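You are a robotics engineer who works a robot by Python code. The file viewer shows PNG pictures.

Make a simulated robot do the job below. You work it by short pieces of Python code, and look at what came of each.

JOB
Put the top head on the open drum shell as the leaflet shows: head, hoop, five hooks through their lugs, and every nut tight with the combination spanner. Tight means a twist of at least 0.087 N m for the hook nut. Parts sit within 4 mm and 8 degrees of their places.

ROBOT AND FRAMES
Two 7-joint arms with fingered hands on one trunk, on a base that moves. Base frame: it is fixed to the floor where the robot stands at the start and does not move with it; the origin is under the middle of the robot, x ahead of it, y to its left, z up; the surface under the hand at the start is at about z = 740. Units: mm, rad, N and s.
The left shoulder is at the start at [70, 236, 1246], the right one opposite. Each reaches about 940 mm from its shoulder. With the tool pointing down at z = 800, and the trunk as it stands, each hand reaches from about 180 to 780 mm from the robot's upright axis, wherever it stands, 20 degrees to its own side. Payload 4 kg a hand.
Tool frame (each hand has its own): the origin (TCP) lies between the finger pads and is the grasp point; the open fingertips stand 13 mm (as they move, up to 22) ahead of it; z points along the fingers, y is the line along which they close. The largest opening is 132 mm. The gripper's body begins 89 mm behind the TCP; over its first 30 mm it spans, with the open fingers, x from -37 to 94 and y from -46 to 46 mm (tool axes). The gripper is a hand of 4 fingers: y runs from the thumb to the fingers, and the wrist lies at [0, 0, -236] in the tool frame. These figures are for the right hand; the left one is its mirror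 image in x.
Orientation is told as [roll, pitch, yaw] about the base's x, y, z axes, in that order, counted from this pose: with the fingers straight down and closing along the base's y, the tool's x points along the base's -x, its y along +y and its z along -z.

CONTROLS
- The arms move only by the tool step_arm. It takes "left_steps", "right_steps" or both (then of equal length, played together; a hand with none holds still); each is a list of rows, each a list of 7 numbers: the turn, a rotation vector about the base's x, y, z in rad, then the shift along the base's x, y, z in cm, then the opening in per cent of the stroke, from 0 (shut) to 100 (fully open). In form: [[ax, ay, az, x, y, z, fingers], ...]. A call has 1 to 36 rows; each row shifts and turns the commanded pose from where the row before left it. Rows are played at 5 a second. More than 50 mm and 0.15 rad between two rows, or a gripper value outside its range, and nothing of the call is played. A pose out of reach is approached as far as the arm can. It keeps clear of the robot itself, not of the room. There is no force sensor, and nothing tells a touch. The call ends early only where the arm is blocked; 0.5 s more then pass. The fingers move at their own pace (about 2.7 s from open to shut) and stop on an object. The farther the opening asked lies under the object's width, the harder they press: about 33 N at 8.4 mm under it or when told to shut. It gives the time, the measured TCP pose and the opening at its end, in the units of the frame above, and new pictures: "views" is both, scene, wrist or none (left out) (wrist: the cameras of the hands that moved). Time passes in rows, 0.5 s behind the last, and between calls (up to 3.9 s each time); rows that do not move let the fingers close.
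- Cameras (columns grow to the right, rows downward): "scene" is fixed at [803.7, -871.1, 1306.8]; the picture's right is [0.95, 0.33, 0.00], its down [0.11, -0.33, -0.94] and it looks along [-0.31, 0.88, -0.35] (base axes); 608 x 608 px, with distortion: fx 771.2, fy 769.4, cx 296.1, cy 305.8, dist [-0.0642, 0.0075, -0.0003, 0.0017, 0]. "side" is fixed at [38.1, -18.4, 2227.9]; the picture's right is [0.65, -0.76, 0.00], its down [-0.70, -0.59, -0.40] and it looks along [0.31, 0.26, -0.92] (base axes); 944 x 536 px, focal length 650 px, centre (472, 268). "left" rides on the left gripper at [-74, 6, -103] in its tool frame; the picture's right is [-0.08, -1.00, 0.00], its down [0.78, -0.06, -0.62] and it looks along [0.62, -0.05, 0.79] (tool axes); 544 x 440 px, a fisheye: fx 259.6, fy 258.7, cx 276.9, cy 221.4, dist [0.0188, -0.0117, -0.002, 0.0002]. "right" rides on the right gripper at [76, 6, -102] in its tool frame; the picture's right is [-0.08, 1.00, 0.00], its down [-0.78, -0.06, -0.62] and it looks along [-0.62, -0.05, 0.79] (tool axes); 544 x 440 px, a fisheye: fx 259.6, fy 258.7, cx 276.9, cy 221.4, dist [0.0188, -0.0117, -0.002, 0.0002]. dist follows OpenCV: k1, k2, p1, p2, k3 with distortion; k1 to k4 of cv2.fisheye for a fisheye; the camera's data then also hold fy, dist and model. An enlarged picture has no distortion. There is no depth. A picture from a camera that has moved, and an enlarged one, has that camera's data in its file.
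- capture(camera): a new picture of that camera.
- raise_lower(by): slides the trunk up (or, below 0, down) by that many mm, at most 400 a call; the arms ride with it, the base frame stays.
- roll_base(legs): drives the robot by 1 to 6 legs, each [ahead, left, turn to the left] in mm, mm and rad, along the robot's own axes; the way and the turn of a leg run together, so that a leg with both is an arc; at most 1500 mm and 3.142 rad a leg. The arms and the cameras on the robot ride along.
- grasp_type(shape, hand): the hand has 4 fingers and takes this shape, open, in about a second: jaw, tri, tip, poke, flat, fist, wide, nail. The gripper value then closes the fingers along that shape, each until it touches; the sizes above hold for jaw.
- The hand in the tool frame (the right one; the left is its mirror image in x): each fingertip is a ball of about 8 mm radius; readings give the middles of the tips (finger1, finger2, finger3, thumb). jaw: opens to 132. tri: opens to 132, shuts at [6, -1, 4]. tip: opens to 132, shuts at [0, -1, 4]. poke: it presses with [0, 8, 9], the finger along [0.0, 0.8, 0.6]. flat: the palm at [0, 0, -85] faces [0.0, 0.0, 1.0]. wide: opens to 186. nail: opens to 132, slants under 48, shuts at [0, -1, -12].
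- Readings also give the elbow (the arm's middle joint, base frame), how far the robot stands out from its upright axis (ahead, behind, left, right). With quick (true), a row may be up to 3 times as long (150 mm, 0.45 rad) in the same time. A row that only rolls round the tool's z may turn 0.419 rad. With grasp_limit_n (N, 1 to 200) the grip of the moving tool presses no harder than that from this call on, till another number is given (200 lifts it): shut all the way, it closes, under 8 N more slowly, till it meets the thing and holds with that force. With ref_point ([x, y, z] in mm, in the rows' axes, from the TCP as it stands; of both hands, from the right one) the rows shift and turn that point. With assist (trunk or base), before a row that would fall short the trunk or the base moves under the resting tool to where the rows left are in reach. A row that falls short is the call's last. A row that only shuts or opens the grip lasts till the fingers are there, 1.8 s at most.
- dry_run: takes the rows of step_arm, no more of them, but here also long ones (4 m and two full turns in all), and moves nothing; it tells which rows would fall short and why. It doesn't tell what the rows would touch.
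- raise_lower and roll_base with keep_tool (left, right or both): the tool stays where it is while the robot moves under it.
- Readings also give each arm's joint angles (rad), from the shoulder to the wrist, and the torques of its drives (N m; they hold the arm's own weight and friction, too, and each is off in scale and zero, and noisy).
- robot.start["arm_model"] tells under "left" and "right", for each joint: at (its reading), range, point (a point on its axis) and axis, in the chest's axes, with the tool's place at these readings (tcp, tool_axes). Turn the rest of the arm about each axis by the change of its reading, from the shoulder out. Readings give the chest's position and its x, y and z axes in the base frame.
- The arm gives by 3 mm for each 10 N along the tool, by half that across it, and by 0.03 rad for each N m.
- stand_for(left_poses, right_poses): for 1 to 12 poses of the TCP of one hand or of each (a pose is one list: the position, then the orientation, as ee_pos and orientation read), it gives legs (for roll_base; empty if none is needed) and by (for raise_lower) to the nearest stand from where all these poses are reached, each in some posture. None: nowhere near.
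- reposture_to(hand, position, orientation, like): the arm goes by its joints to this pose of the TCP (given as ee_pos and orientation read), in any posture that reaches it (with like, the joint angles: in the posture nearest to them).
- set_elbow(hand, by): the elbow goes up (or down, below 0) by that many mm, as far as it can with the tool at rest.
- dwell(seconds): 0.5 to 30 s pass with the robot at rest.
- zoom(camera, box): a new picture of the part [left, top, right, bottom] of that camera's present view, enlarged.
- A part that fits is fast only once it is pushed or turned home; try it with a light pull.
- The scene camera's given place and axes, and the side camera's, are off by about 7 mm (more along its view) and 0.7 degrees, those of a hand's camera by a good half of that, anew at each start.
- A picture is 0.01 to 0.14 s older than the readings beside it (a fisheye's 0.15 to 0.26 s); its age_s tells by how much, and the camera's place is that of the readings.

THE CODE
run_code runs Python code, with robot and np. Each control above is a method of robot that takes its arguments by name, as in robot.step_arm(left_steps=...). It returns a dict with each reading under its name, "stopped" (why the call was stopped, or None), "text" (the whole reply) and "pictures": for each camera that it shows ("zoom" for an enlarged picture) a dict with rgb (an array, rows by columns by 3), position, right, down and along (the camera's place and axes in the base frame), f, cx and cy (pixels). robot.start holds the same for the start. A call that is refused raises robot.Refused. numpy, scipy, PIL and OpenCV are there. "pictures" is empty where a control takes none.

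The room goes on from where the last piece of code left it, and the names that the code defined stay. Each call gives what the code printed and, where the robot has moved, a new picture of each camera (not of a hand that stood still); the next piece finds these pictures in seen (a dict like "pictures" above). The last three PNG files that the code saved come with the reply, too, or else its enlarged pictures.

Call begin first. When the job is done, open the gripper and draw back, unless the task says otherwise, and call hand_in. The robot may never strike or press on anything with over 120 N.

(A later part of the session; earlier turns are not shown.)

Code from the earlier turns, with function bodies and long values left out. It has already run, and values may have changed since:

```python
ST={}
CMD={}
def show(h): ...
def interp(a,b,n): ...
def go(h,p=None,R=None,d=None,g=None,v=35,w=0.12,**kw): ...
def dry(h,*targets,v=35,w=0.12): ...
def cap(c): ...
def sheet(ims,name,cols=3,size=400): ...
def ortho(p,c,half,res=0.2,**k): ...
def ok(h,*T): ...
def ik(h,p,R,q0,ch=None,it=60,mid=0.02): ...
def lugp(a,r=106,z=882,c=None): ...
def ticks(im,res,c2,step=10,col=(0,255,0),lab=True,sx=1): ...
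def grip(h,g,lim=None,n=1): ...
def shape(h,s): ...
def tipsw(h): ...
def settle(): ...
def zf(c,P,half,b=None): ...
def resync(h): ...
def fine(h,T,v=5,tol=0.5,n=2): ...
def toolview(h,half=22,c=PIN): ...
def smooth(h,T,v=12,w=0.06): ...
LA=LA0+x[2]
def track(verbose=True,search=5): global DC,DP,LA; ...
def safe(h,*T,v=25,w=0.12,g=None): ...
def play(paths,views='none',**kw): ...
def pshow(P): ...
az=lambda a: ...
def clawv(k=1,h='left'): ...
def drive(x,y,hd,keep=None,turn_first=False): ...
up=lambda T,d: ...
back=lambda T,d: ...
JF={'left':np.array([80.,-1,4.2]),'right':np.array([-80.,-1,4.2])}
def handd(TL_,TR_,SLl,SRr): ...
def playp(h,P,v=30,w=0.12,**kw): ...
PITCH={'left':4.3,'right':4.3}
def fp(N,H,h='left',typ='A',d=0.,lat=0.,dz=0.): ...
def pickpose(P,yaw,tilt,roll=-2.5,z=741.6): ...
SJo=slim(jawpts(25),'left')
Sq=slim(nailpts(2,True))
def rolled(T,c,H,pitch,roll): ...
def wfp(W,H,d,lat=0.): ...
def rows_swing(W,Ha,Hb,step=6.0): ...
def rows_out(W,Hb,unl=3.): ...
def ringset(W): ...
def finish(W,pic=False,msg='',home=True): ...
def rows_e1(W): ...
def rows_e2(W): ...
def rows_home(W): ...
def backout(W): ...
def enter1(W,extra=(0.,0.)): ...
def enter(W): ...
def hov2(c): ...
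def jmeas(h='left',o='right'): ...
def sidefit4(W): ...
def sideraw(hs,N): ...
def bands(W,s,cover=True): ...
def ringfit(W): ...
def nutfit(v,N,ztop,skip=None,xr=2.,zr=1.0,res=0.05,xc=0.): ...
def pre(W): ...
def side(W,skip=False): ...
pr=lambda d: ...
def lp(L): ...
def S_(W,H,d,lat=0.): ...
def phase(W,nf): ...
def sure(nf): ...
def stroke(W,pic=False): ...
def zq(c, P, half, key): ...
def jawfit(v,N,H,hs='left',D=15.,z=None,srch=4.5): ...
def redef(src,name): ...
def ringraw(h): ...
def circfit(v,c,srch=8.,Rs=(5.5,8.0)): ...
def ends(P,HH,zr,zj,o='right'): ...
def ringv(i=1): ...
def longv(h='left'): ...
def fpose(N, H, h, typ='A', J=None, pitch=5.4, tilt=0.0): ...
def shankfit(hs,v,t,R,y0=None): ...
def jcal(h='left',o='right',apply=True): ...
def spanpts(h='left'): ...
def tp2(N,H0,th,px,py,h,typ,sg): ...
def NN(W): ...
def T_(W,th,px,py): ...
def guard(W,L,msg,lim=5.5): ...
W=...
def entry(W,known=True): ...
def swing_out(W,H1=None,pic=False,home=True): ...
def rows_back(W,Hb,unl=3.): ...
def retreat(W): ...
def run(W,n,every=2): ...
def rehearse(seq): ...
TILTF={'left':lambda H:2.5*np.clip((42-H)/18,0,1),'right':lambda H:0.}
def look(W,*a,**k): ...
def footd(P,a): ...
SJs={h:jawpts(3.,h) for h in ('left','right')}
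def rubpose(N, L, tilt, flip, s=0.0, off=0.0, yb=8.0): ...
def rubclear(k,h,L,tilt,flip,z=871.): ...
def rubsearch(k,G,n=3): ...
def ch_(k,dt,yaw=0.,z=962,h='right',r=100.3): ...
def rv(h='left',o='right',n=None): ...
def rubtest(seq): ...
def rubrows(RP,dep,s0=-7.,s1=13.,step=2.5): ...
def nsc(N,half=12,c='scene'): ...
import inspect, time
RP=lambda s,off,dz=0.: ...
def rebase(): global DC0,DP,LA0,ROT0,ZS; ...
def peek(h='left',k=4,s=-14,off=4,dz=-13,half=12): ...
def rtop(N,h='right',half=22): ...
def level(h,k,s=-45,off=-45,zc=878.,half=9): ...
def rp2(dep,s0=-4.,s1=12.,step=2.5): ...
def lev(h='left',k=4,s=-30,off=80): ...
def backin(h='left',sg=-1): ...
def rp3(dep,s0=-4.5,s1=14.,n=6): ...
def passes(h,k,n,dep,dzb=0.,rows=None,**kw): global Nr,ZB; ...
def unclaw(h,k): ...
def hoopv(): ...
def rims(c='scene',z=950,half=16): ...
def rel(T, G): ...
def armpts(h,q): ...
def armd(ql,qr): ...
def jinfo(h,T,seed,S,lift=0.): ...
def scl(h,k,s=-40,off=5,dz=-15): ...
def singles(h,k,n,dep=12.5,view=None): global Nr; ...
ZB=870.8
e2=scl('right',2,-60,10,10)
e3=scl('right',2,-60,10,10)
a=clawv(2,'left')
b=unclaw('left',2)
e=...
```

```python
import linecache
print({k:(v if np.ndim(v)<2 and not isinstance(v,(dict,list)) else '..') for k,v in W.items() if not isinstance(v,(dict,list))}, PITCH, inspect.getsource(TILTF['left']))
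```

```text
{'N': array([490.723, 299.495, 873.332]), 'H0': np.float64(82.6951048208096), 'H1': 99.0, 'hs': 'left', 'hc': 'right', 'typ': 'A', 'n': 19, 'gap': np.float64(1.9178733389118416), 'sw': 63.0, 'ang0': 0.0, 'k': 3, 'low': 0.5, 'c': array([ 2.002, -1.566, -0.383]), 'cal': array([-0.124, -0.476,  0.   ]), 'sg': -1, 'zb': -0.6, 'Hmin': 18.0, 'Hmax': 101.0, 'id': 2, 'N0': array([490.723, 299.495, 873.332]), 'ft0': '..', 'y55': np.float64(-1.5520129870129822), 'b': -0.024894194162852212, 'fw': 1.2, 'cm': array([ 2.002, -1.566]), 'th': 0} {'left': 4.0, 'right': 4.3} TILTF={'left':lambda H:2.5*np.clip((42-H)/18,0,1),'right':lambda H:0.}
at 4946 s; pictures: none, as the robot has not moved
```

```python
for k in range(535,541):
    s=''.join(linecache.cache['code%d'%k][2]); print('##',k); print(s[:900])
go('right',*RP(-80,10,150),v=35); resync('right')
G3=(4,172,20.2)
TRt=pickpose([590,130],215,0,z=1010); TLt=(np.array([400.,520,1040]),CMD['left'][1])
PL_=interp(CMD['left'],TLt,4); print(dry('left',*PL_)[:30])
print(ik('right',*rel(TRt,G3),[2,0.3,-2,1.8,-1.2,0.3,-2.0]))
```

```text
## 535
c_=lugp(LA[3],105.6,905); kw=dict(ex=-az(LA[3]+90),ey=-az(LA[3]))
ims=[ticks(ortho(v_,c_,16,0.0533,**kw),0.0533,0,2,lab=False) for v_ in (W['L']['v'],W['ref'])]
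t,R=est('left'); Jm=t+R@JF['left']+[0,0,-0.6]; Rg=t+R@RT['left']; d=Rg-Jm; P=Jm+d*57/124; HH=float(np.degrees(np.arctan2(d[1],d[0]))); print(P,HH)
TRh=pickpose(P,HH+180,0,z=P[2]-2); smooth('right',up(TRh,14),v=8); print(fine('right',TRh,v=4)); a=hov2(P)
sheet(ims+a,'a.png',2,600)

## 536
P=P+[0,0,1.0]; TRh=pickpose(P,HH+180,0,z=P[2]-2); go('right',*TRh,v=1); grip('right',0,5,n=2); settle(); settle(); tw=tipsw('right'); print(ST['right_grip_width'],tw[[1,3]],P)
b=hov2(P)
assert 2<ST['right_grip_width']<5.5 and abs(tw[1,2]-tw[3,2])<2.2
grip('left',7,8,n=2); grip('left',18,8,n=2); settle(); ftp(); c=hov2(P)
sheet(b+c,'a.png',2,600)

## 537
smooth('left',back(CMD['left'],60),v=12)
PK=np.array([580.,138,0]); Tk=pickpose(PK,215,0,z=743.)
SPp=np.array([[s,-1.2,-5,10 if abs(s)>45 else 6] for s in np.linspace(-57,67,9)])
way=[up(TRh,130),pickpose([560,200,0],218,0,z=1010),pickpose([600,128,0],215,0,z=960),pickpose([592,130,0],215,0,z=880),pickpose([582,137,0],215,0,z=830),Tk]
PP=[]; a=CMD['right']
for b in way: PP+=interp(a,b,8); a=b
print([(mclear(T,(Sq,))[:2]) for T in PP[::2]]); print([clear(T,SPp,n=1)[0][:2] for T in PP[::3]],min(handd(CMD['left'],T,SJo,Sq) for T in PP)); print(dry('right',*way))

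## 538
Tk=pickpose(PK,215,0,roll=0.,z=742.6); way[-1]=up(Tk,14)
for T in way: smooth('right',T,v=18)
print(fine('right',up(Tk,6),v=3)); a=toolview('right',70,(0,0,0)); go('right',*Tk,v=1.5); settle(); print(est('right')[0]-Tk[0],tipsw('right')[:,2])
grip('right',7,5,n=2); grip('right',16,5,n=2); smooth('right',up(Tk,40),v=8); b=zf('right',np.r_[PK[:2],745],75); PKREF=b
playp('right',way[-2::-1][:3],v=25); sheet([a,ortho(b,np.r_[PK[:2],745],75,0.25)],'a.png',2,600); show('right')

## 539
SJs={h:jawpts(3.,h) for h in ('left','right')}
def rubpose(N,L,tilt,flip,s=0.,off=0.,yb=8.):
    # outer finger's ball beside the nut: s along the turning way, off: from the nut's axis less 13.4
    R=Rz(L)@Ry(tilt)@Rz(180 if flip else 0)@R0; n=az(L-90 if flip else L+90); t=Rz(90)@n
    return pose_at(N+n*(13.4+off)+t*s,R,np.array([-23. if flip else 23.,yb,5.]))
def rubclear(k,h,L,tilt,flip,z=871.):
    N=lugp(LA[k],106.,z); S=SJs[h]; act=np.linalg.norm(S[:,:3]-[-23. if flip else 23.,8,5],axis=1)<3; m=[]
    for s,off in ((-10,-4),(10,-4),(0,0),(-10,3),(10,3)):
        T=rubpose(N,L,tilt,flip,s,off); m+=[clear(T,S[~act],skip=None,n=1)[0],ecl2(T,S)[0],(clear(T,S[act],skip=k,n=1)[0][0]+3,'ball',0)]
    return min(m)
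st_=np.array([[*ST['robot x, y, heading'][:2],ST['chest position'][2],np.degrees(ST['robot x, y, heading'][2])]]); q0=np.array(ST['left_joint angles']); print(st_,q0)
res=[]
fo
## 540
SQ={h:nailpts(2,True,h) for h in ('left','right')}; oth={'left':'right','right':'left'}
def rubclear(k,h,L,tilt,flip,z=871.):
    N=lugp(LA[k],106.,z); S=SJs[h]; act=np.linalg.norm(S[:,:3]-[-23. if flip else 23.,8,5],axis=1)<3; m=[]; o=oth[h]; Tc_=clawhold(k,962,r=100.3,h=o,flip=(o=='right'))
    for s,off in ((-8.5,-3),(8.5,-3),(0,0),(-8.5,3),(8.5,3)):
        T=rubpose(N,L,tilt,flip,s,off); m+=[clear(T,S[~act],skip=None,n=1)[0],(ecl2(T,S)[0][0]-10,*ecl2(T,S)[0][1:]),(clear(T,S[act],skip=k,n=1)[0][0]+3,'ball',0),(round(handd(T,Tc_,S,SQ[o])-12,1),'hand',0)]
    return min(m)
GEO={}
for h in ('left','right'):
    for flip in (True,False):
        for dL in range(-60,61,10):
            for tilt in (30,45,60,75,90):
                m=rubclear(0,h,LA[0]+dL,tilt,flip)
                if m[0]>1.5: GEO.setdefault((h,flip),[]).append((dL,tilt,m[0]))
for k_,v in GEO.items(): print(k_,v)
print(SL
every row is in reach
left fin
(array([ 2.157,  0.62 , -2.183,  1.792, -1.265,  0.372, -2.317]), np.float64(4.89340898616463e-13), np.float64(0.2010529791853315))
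at 4951 s; pictures: scene, right, side
```

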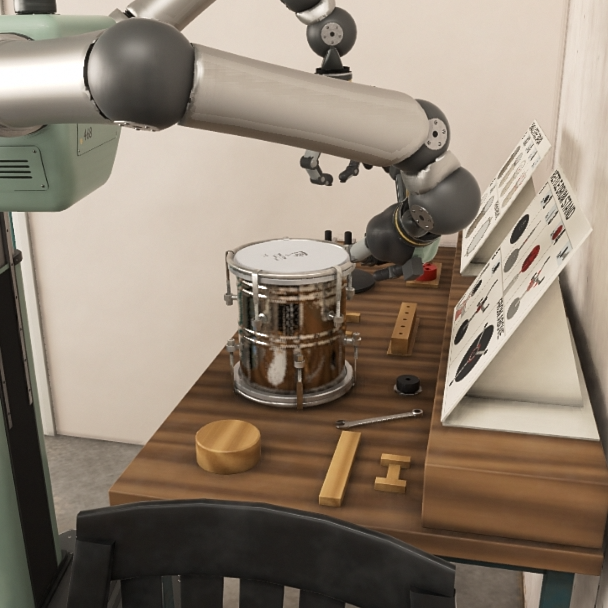

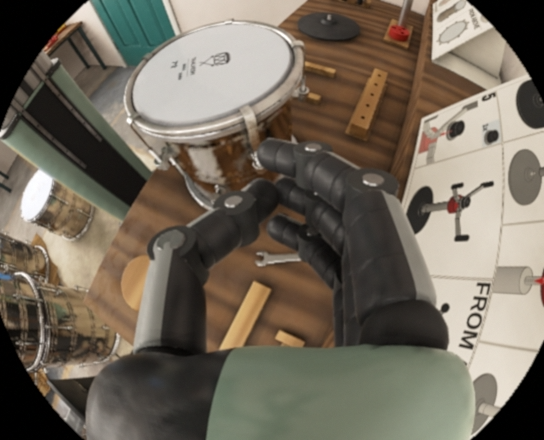

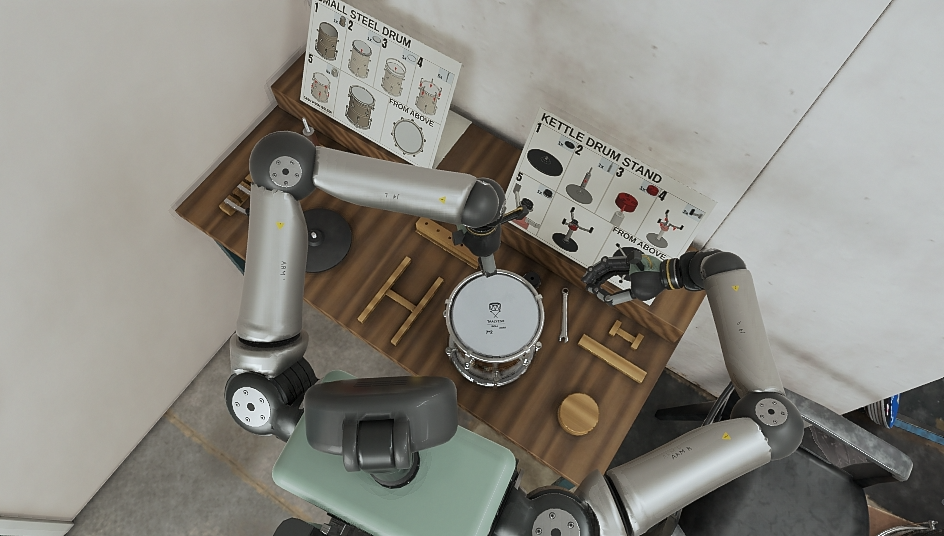

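```python
playp('left',PL_,v=35); resync('left')
TRt=pickpose([560,130],215,0,z=1050)
PR_=jinfo('right',rel(TRt,G3),[2,0.3,-2,1.8,-1.2,0.3,-2.0],[SJs['right']],lift=30); pshow(PR_[::3]); assert ok('right',*PR_)
playp('right',PR_,v=35,w=0.14); shape('right','nail'); grip('right',15,5)
drive(*G3); show('right'); show('left'); track()
HP=np.array([470.,420,880]); HH=45.; JF['left']=np.array([124.,-0.8,4.3]); PITCH['left']=5.5; TILTF['left']=lambda H:0.
TLh=fp(HP-az(HH)*56,HH); TLb=back(TLh,70)
shape('left','jaw'); grip('left',18,8)
PL_=jinfo('left',TLb,[1.5,0.8,-2,1.8,-0.5,0.7,-1.9],[SJo],lift=30); pshow(PL_); print(dry('left',*PL_,TLh)[:60])
```

```text
right q1 [ 2.28  0.63 -2.19  1.9  -1.28  0.45 -2.25] 0.0 0.19 clear (84.7, 'hook2', 63) arm-arm 434 zmin 1014
[ 571.  114. 1014.] z [-0.47  0.67 -0.57] x [-0.51  0.32  0.8 ] wrist [ 683.  -45. 1148.]
[ 559.  115. 1030.] z [-0.45  0.58 -0.68] x [-0.88 -0.16  0.45] wrist [ 665.  -21. 1191.]
[ 550.  109. 1040.] z [-0.4   0.47 -0.79] x [-0.75 -0.66 -0.02] wrist [ 644.   -2. 1225.]
[ 544.   96. 1045.] z [-0.33  0.35 -0.88] x [-0.16 -0.93 -0.32] wrist [ 621.   13. 1252.]
[ 542.   77. 1047.] z [-0.23  0.23 -0.95] x [ 0.55 -0.77 -0.32] wrist [ 597.   24. 1271.]
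[ 545.   53. 1047.] z [-0.11  0.09 -0.99] x [ 0.97 -0.2  -0.13] wrist [ 571.   31. 1281.]
[ 550.   25. 1047.] z [ 0.02 -0.04 -1.  ] x [0.87 0.5  0.  ] wrist [ 545.   34. 1283.]
base None [2.7, 163.7, 0.36] [6.3, 171.3, 1241.2] {}
right pos [ 561.4  129.  1046.1] ori [   2.005   -0.115 -145.016] w 20.1 err [-0.204 -0.805  0.407] [0. 0. 0.] q [ 2.353  0.606 -2.295  1.92  -1.18   0.487 -2.224]
left pos [ 367.5  607.5 1039.2] ori [  2.865  -0.172 -23.663] w 18.2 err [-0.944 -0.391  0.614] [0. 0. 0.] q [ 2.391  0.764 -2.332  1.998 -1.229  0.4   -2.82 ]
drum [412.866 231.931   0.005] change [-0.     0.003  0.005] res 0.02 [0.99, 0.98, 0.86]
left q1 [ 0.82  1.1  -1.57  1.62  0.27  0.65 -2.1 ] 0.0 0.89 clear (71.6, 'hoop', 15) arm-arm 329 zmin 888
[ 398.  545. 1008.] z [ 0.06 -0.21 -0.98] x [-0.93  0.34 -0.13] wrist [ 384.  594. 1238.]
[422. 490. 988.] z [ 0.1  -0.44 -0.89] x [-0.95  0.22 -0.22] wrist [ 398.  594. 1199.]
[443. 449. 977.] z [ 0.16 -0.63 -0.76] x [-0.96  0.07 -0.26] wrist [ 404.  597. 1157.]
[461. 428. 969.] z [ 0.25 -0.76 -0.6 ] x [-0.96 -0.11 -0.26] wrist [ 402.  606. 1112.]
[476. 426. 959.] z [ 0.36 -0.82 -0.44] x [-0.93 -0.29 -0.22] wrist [ 391.  620. 1064.]
[484. 444. 943.] z [ 0.48 -0.83 -0.3 ] x [-0.88 -0.45 -0.15] wrist [ 371.  639. 1013.]
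[481. 477. 919.] z [ 0.6  -0.78 -0.18] x [-0.8  -0.59 -0.08] wrist [341. 662. 962.]
[466. 520. 888.] z [ 0.7 -0.7 -0.1] x [-0.71 -0.71 -0.01] wrist [300. 686. 911.]
every row is in reach
left fingertips at the last pose, as n
at 4978 s; pictures: scene, right, left, side, 10337_zoom.png
```

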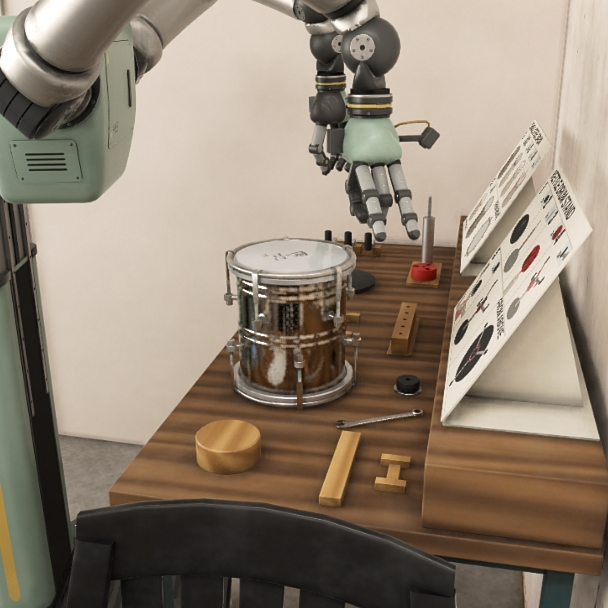

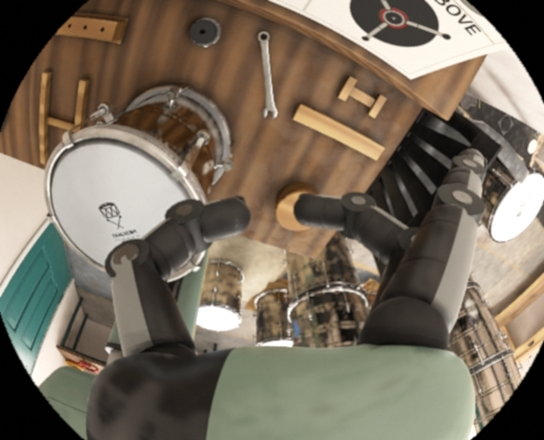

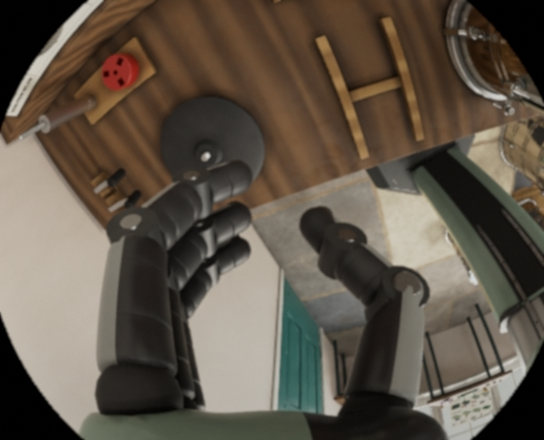

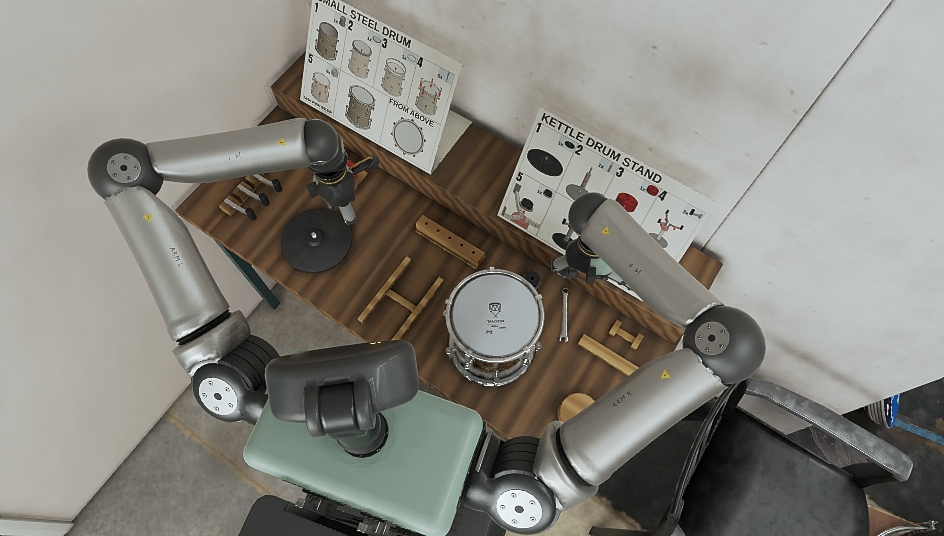

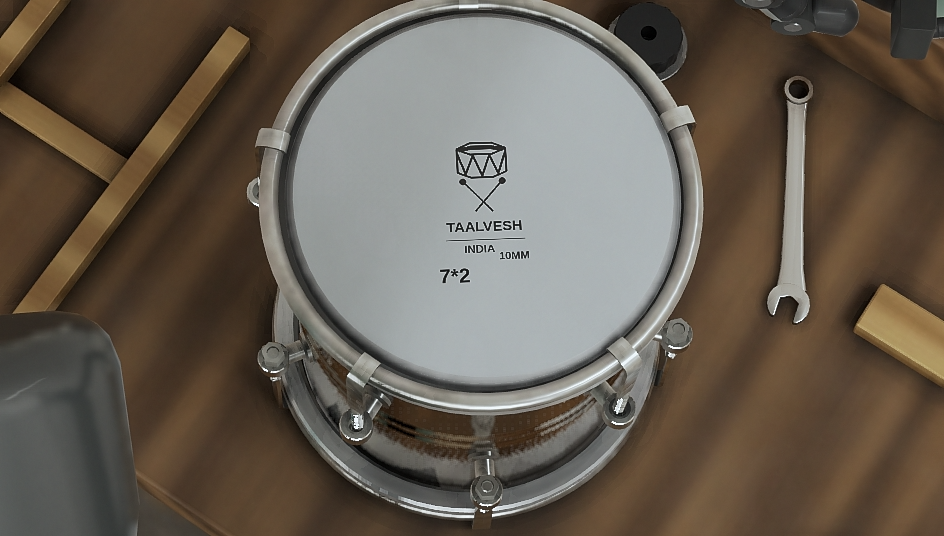

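```python
playp('left',PL_,v=35); resync('left'); show('left')
safe('right',pickpose([600,128],215,0,z=960),pickpose([592,130],215,0,z=880),pickpose([585,140],215,0,z=830),pickpose([585,141],215,0,z=775),v=25); resync('right')
P=np.array([584.5,141,742.6]); RG,Jm,HH,ims=ends(P,34.5,744.2,742.5)
sheet(ims+[ticks(ortho(zf('right',P,30),P+[0,0,1.7],21,0.07,ex=-az(HH),ey=az(HH+90)),0.07,0,2,lab=False),cap('right')],'a.png',2,600)
```

```text
left pos [465.6 520.1 888.8] ori [-84.225  -0.917  45.149] w 24.7 err [ 0.183 -0.581  0.851] [0. 0. 0.] q [ 1.004  1.105 -1.838  1.641  0.424  0.609 -2.026]
ring [634.621 179.036 744.2  ] 4.73 jaw [532.314 109.734 742.5  ] {'lat': -2.48, 'dep': -5.52, 'ang': 0.0, 's': 4.21} len 123.6 H 34.1
at 4990 s; pictures: scene, right, left, side, a.png
```

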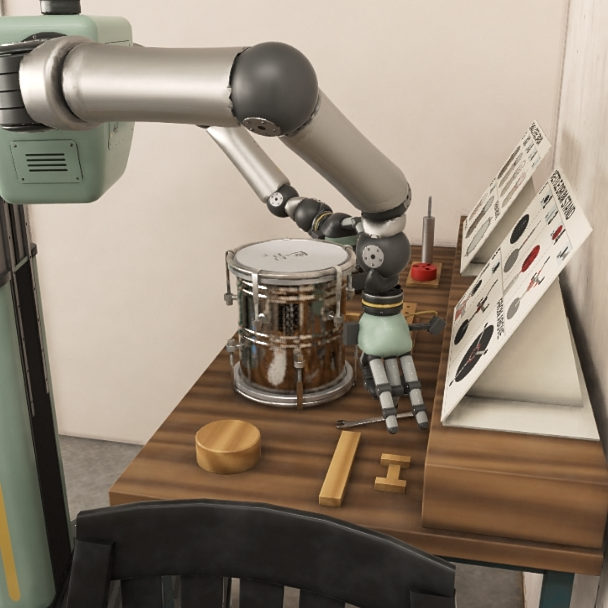

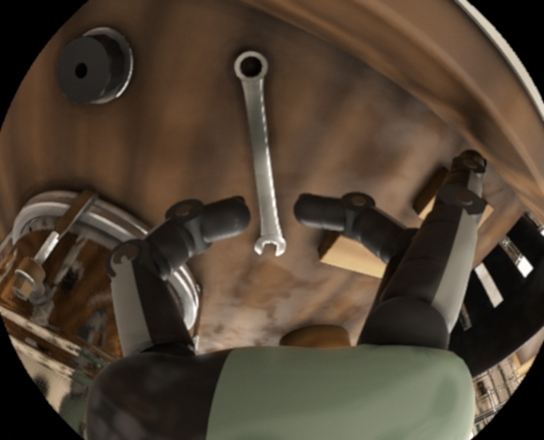

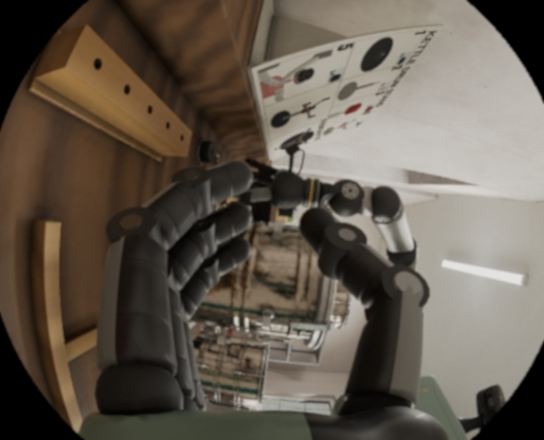

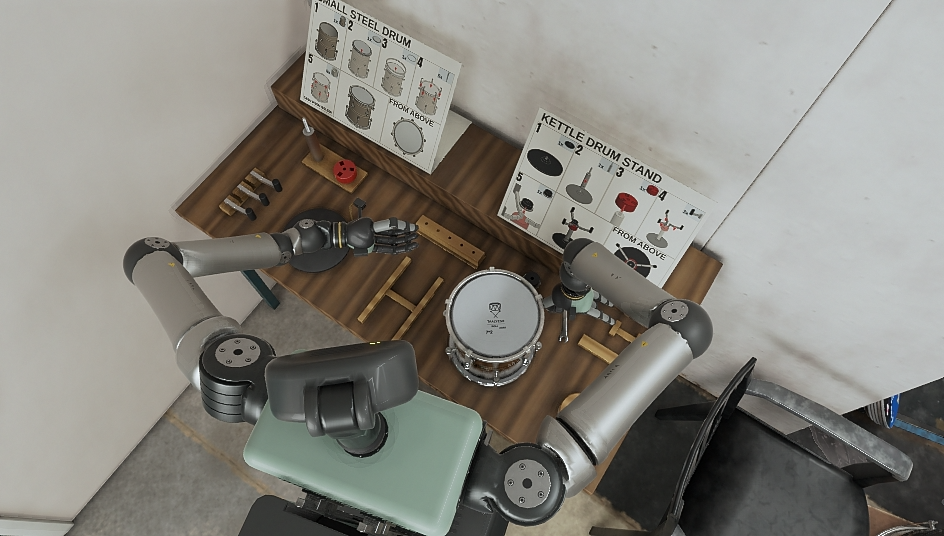

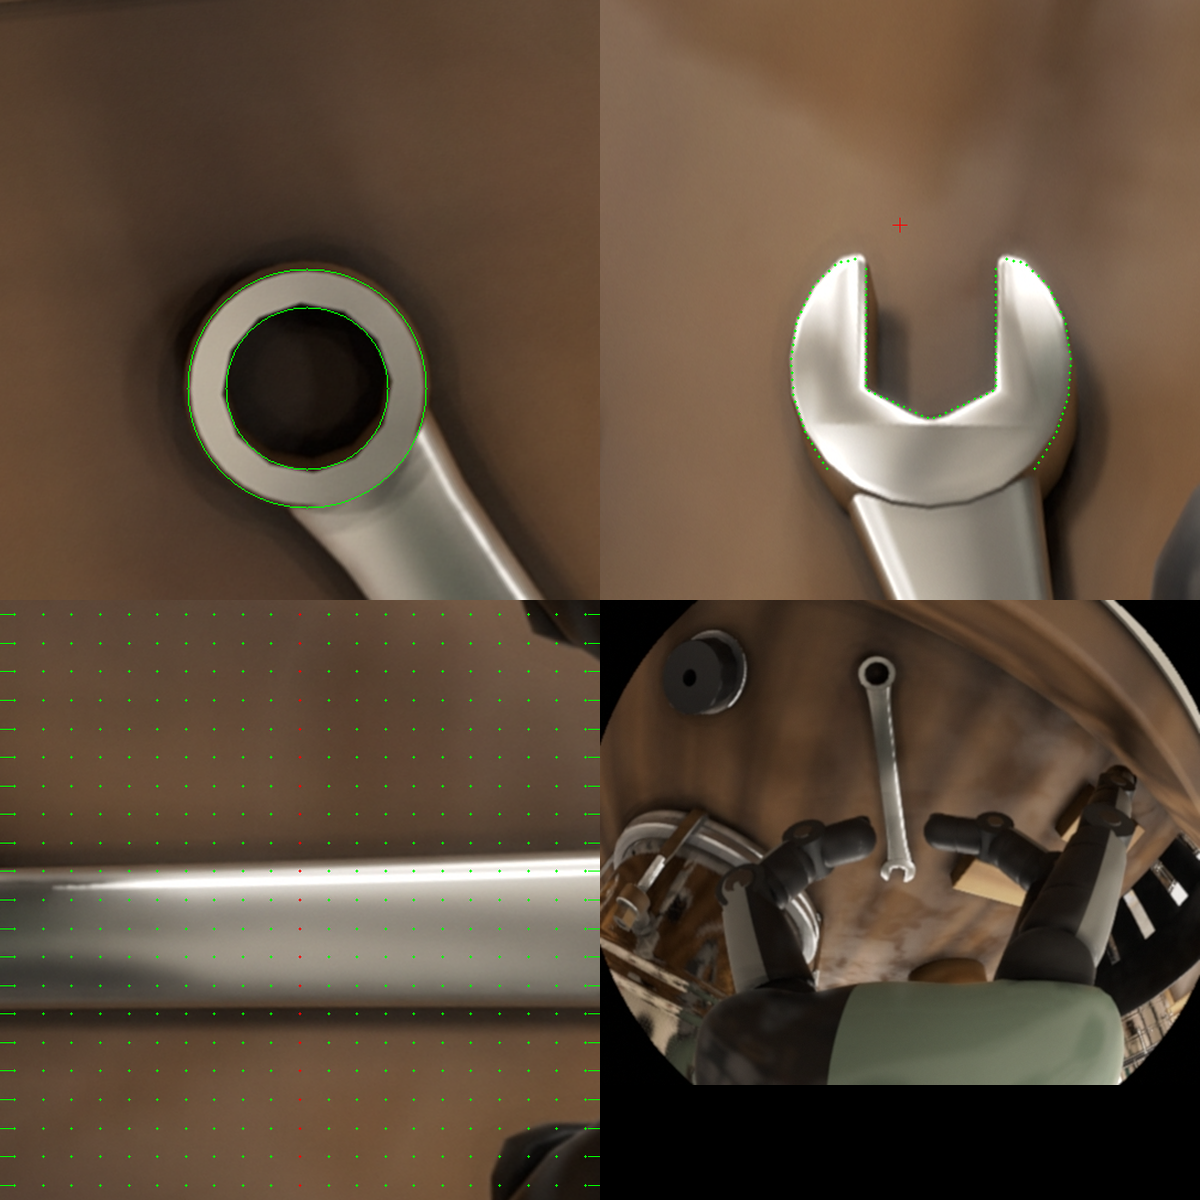

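```python
hits=[k for k in linecache.cache if k.startswith('code') and 'pickpose(' in ''.join(linecache.cache[k][2]) and "grip('right',0,5" in ''.join(linecache.cache[k][2])]; print(hits)
d=RG-Jm; P=Jm+d*56/123.6; Tk=pickpose(P,HH+180,0)
smooth('right',up(Tk,10),v=10); print(fine('right',up(Tk,6),v=3,n=2)); a=toolview('right',22,(0,0,0))
print(fine('right',Tk,v=1.5,n=1)); print(tipsw('right'),P); show('right')
sheet([a,toolview('right',22,(0,0,0)),zf('scene',P,45)],'a.png',2,600)
```

```text
['code451', 'code520', 'code536', 'code615']
[-0.616  0.67  -1.693]
[-0.242  0.484  0.312]
[[654.418  69.858 754.861]
 [588.637 126.056 751.565]
 [617.885  43.569 756.15 ]
 [567.487 157.636 750.726]] [578.667 141.133 743.27 ]
right pos [579.3 140.1 738.3] ori [   2.922   -0.172 -145.589] w 20.0 err [-0.112  0.068 -0.355] [-0.446 -0.096  0.299] q [ 1.527  0.552 -2.147  1.55  -1.007 -0.061 -2.386]
at 4997 s; pictures: scene, right, side, a.png
```

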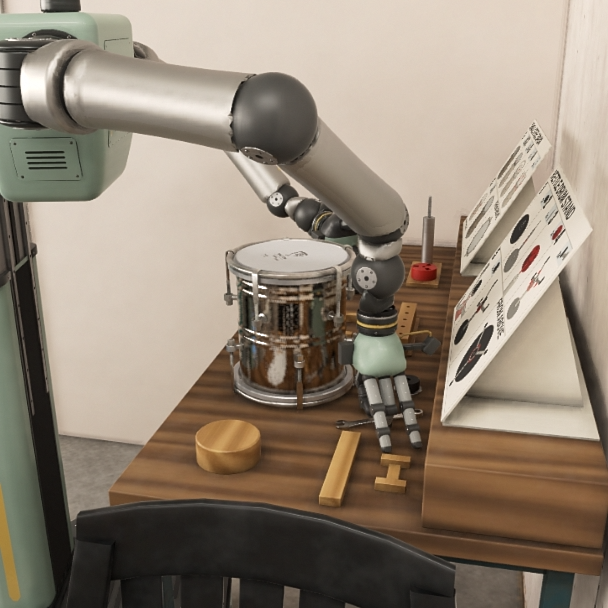

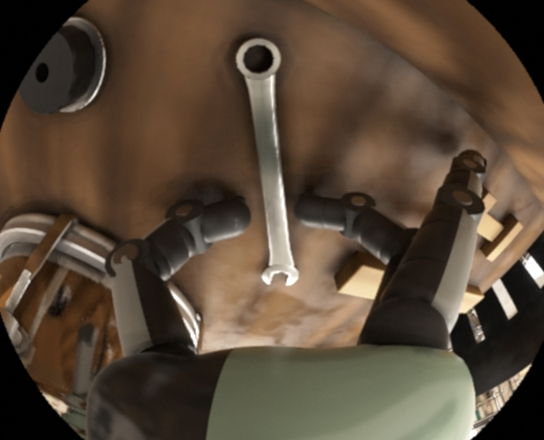

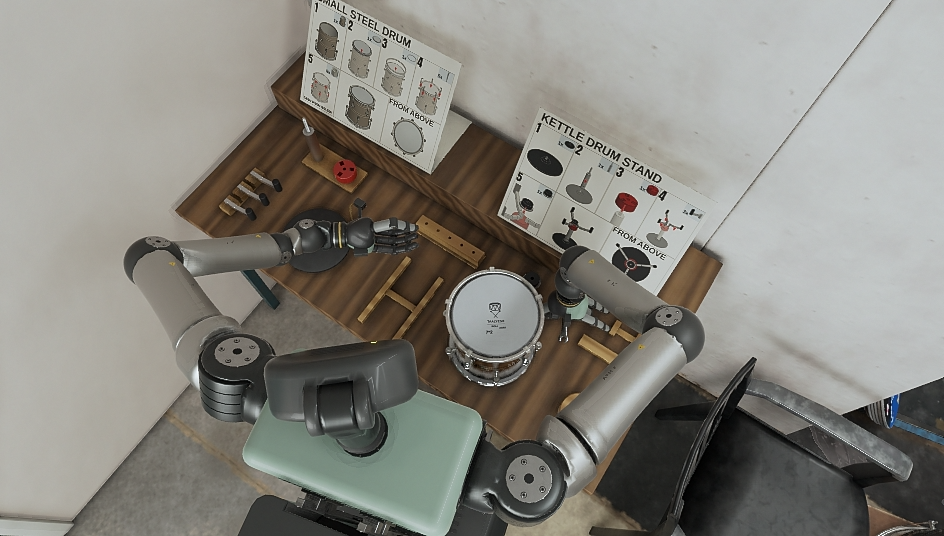

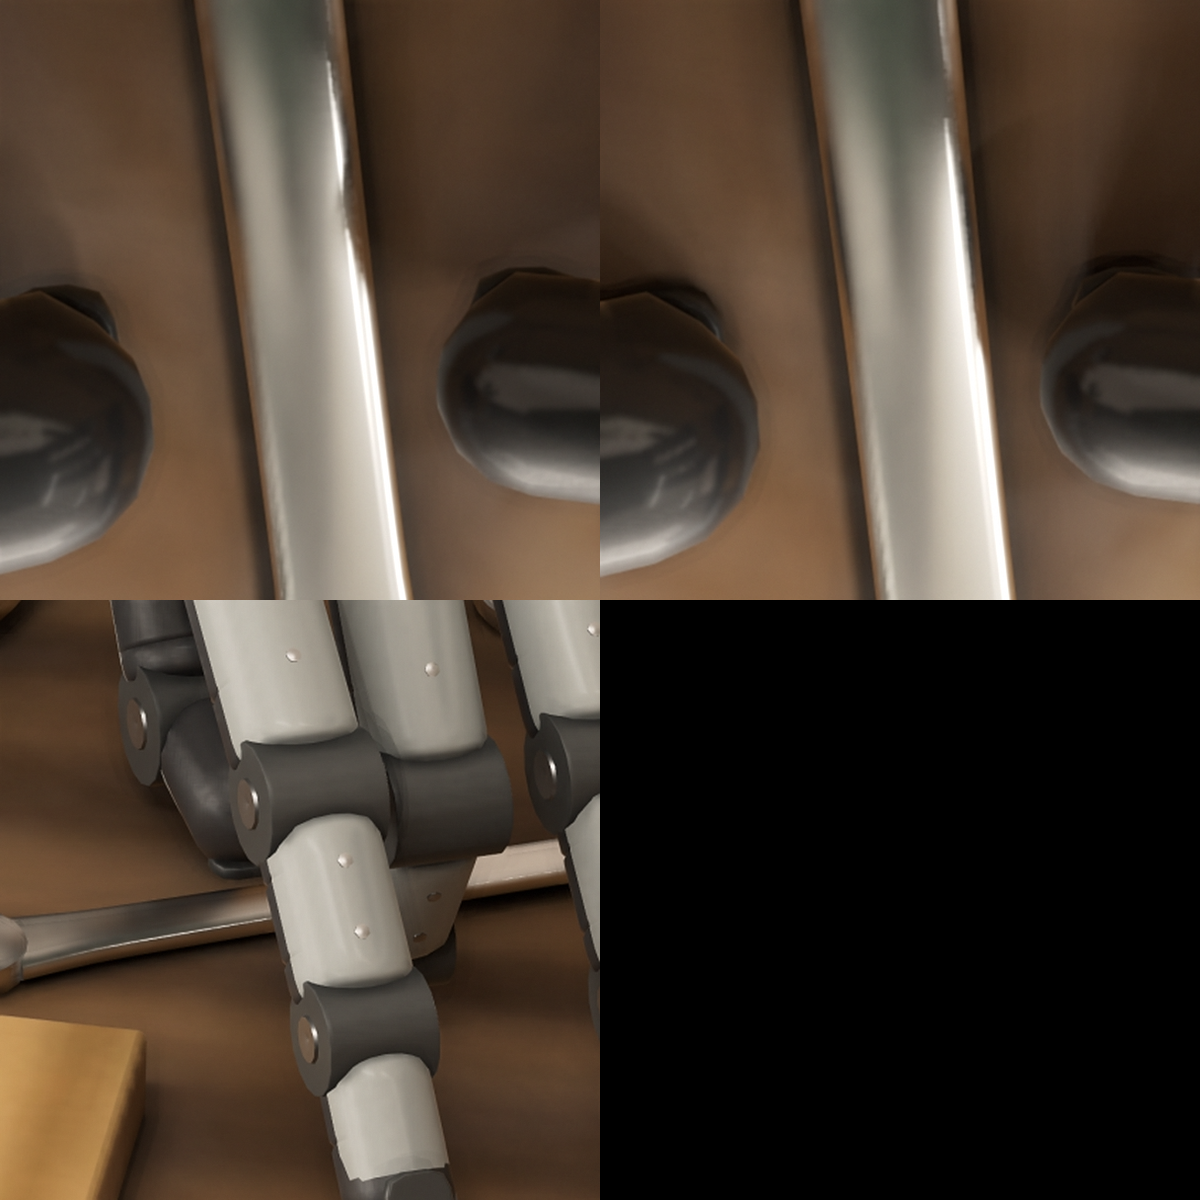

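```python
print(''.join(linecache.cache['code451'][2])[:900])
go('right',d=[0,0,-0.5],v=1); grip('right',0,5,n=2); settle(); settle(); print(ST['right_grip_width'],tipsw('right')); a=toolview('right',30,(0,0,0))
go('right',d=[0,0,8],v=4); settle(); print(ST['right_grip_width'])
sheet([a,toolview('right',30,(0,0,0)),zf('scene',P,75),cap('right')],'a.png',2,600)
```

```text
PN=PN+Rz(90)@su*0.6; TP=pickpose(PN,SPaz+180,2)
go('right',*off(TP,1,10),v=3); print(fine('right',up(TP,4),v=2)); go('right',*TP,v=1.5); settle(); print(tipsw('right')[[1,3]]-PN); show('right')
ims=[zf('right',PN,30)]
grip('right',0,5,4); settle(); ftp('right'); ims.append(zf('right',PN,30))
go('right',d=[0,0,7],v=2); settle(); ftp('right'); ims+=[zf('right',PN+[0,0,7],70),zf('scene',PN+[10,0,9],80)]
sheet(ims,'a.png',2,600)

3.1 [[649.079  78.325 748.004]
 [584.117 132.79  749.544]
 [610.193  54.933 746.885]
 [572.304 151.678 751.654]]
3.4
at 5001 s; pictures: scene, right, side, a.png
```

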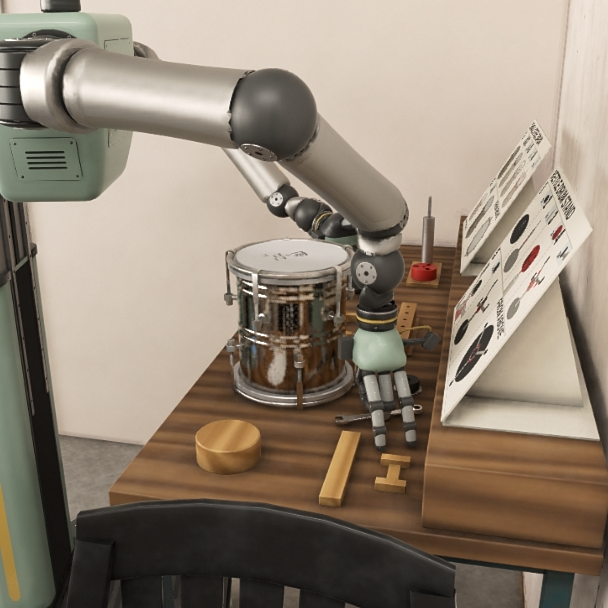

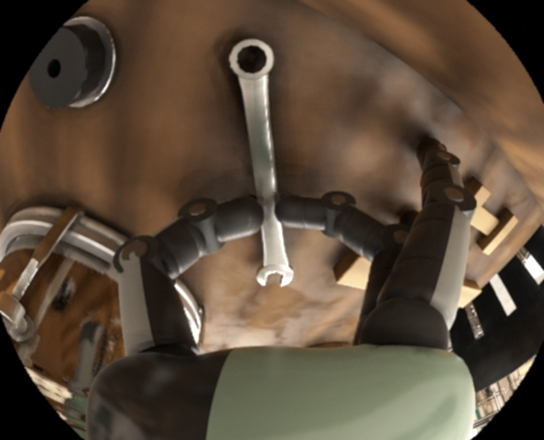

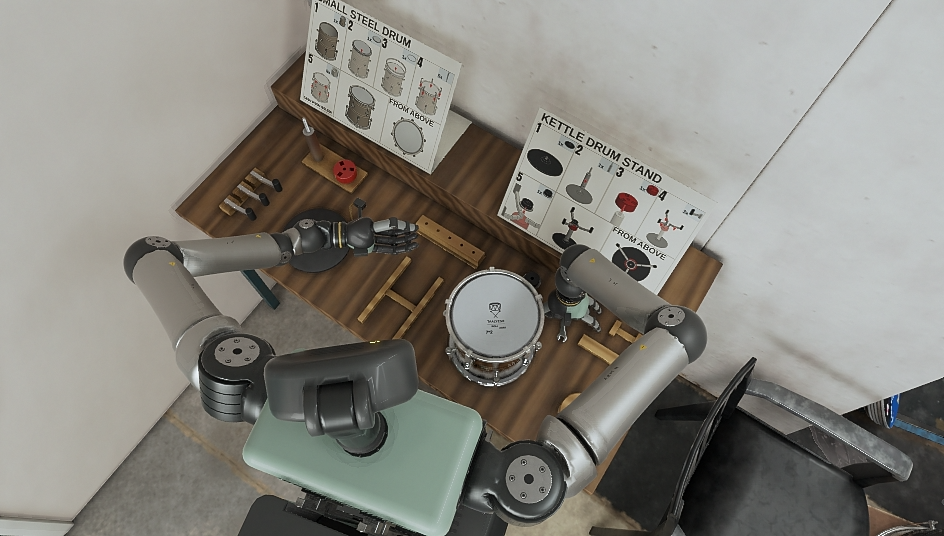

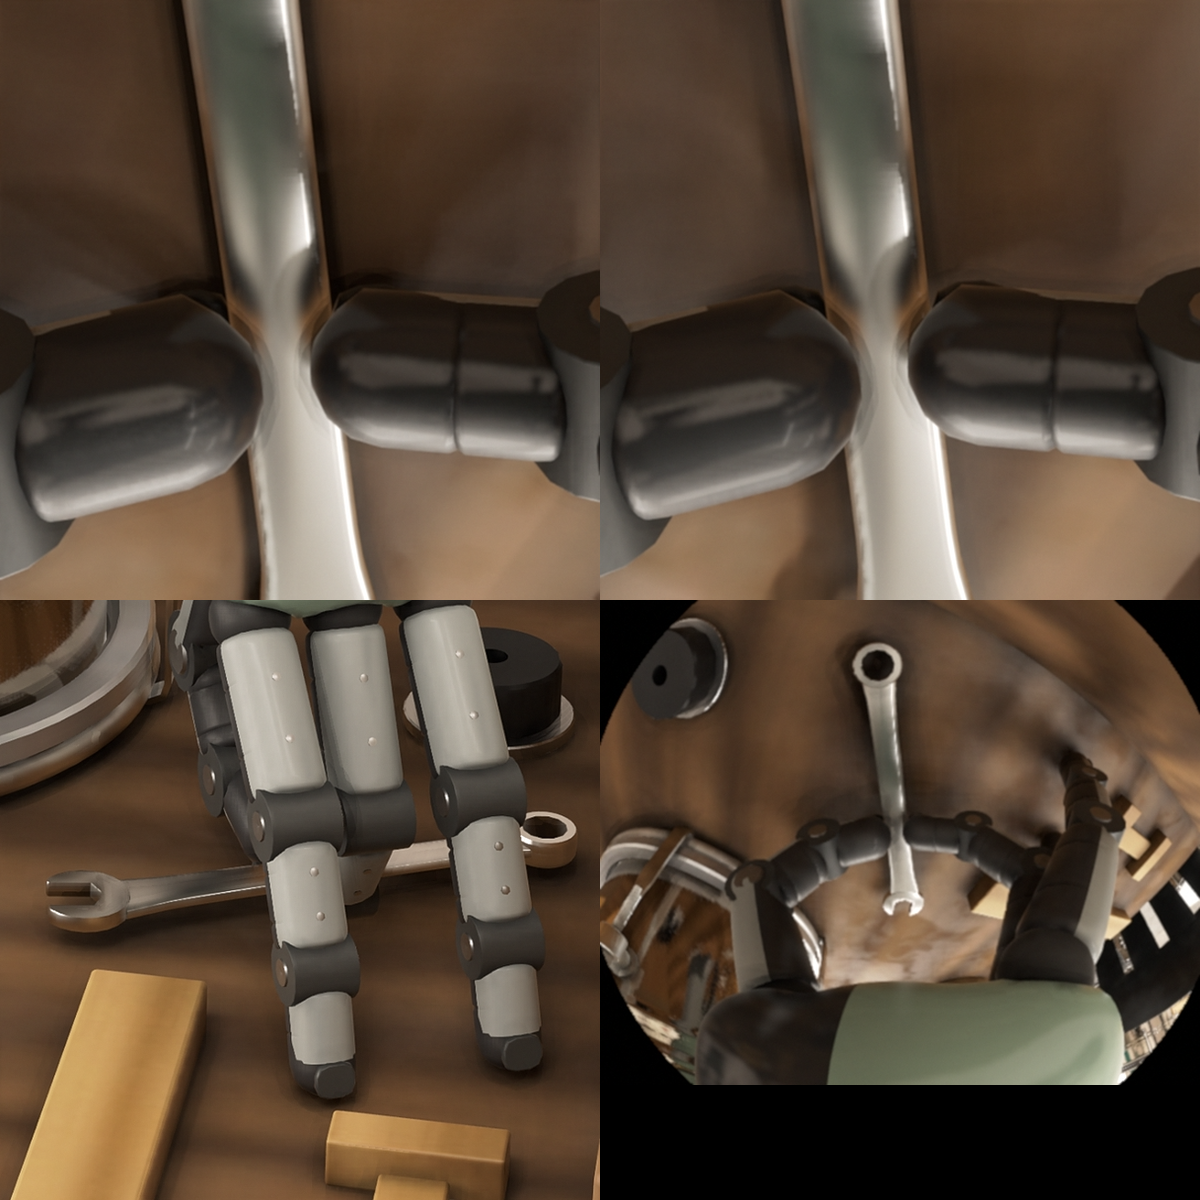

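```python
for T in [up(Tk,40),pickpose([582,137,0],214.5,0,z=830),pickpose([592,130,0],215,0,z=880),pickpose([600,128,0],215,0,z=960),pickpose([570,200,0],218,0,z=1010),pickpose([540,340,0],222,0,z=1010),pickpose(HP,225,0,z=990)]:
    smooth('right',T,v=20); assert 2<ST['right_grip_width']<5.5,ST['right_grip_width']
TRh=pickpose(HP,225,0,z=878); print(min(handd(CMD['left'],T,SJo,Sq) for T in interp(CMD['right'],TRh,6)))
smooth('right',TRh,v=15); resync('right'); print(ST['right_grip_width'])
P=HP.copy(); RG,Jm,HH,ims=ends(P,45,880.,880.)
sheet(ims+hov2(HP),'a.png',2,600); print(cap('left')['position'])
```

```text
48.64583887127145
3.5
ring [515.443 470.643 880.   ] 3.23 jaw [427.916 384.323 880.   ] {'lat': -4.64, 'dep': -0.16, 'ang': -1.5, 's': 2.5} len 122.9 H 44.6
[445.5 645.  894.3]
at 5018 s; pictures: scene, right, side, a.png
```

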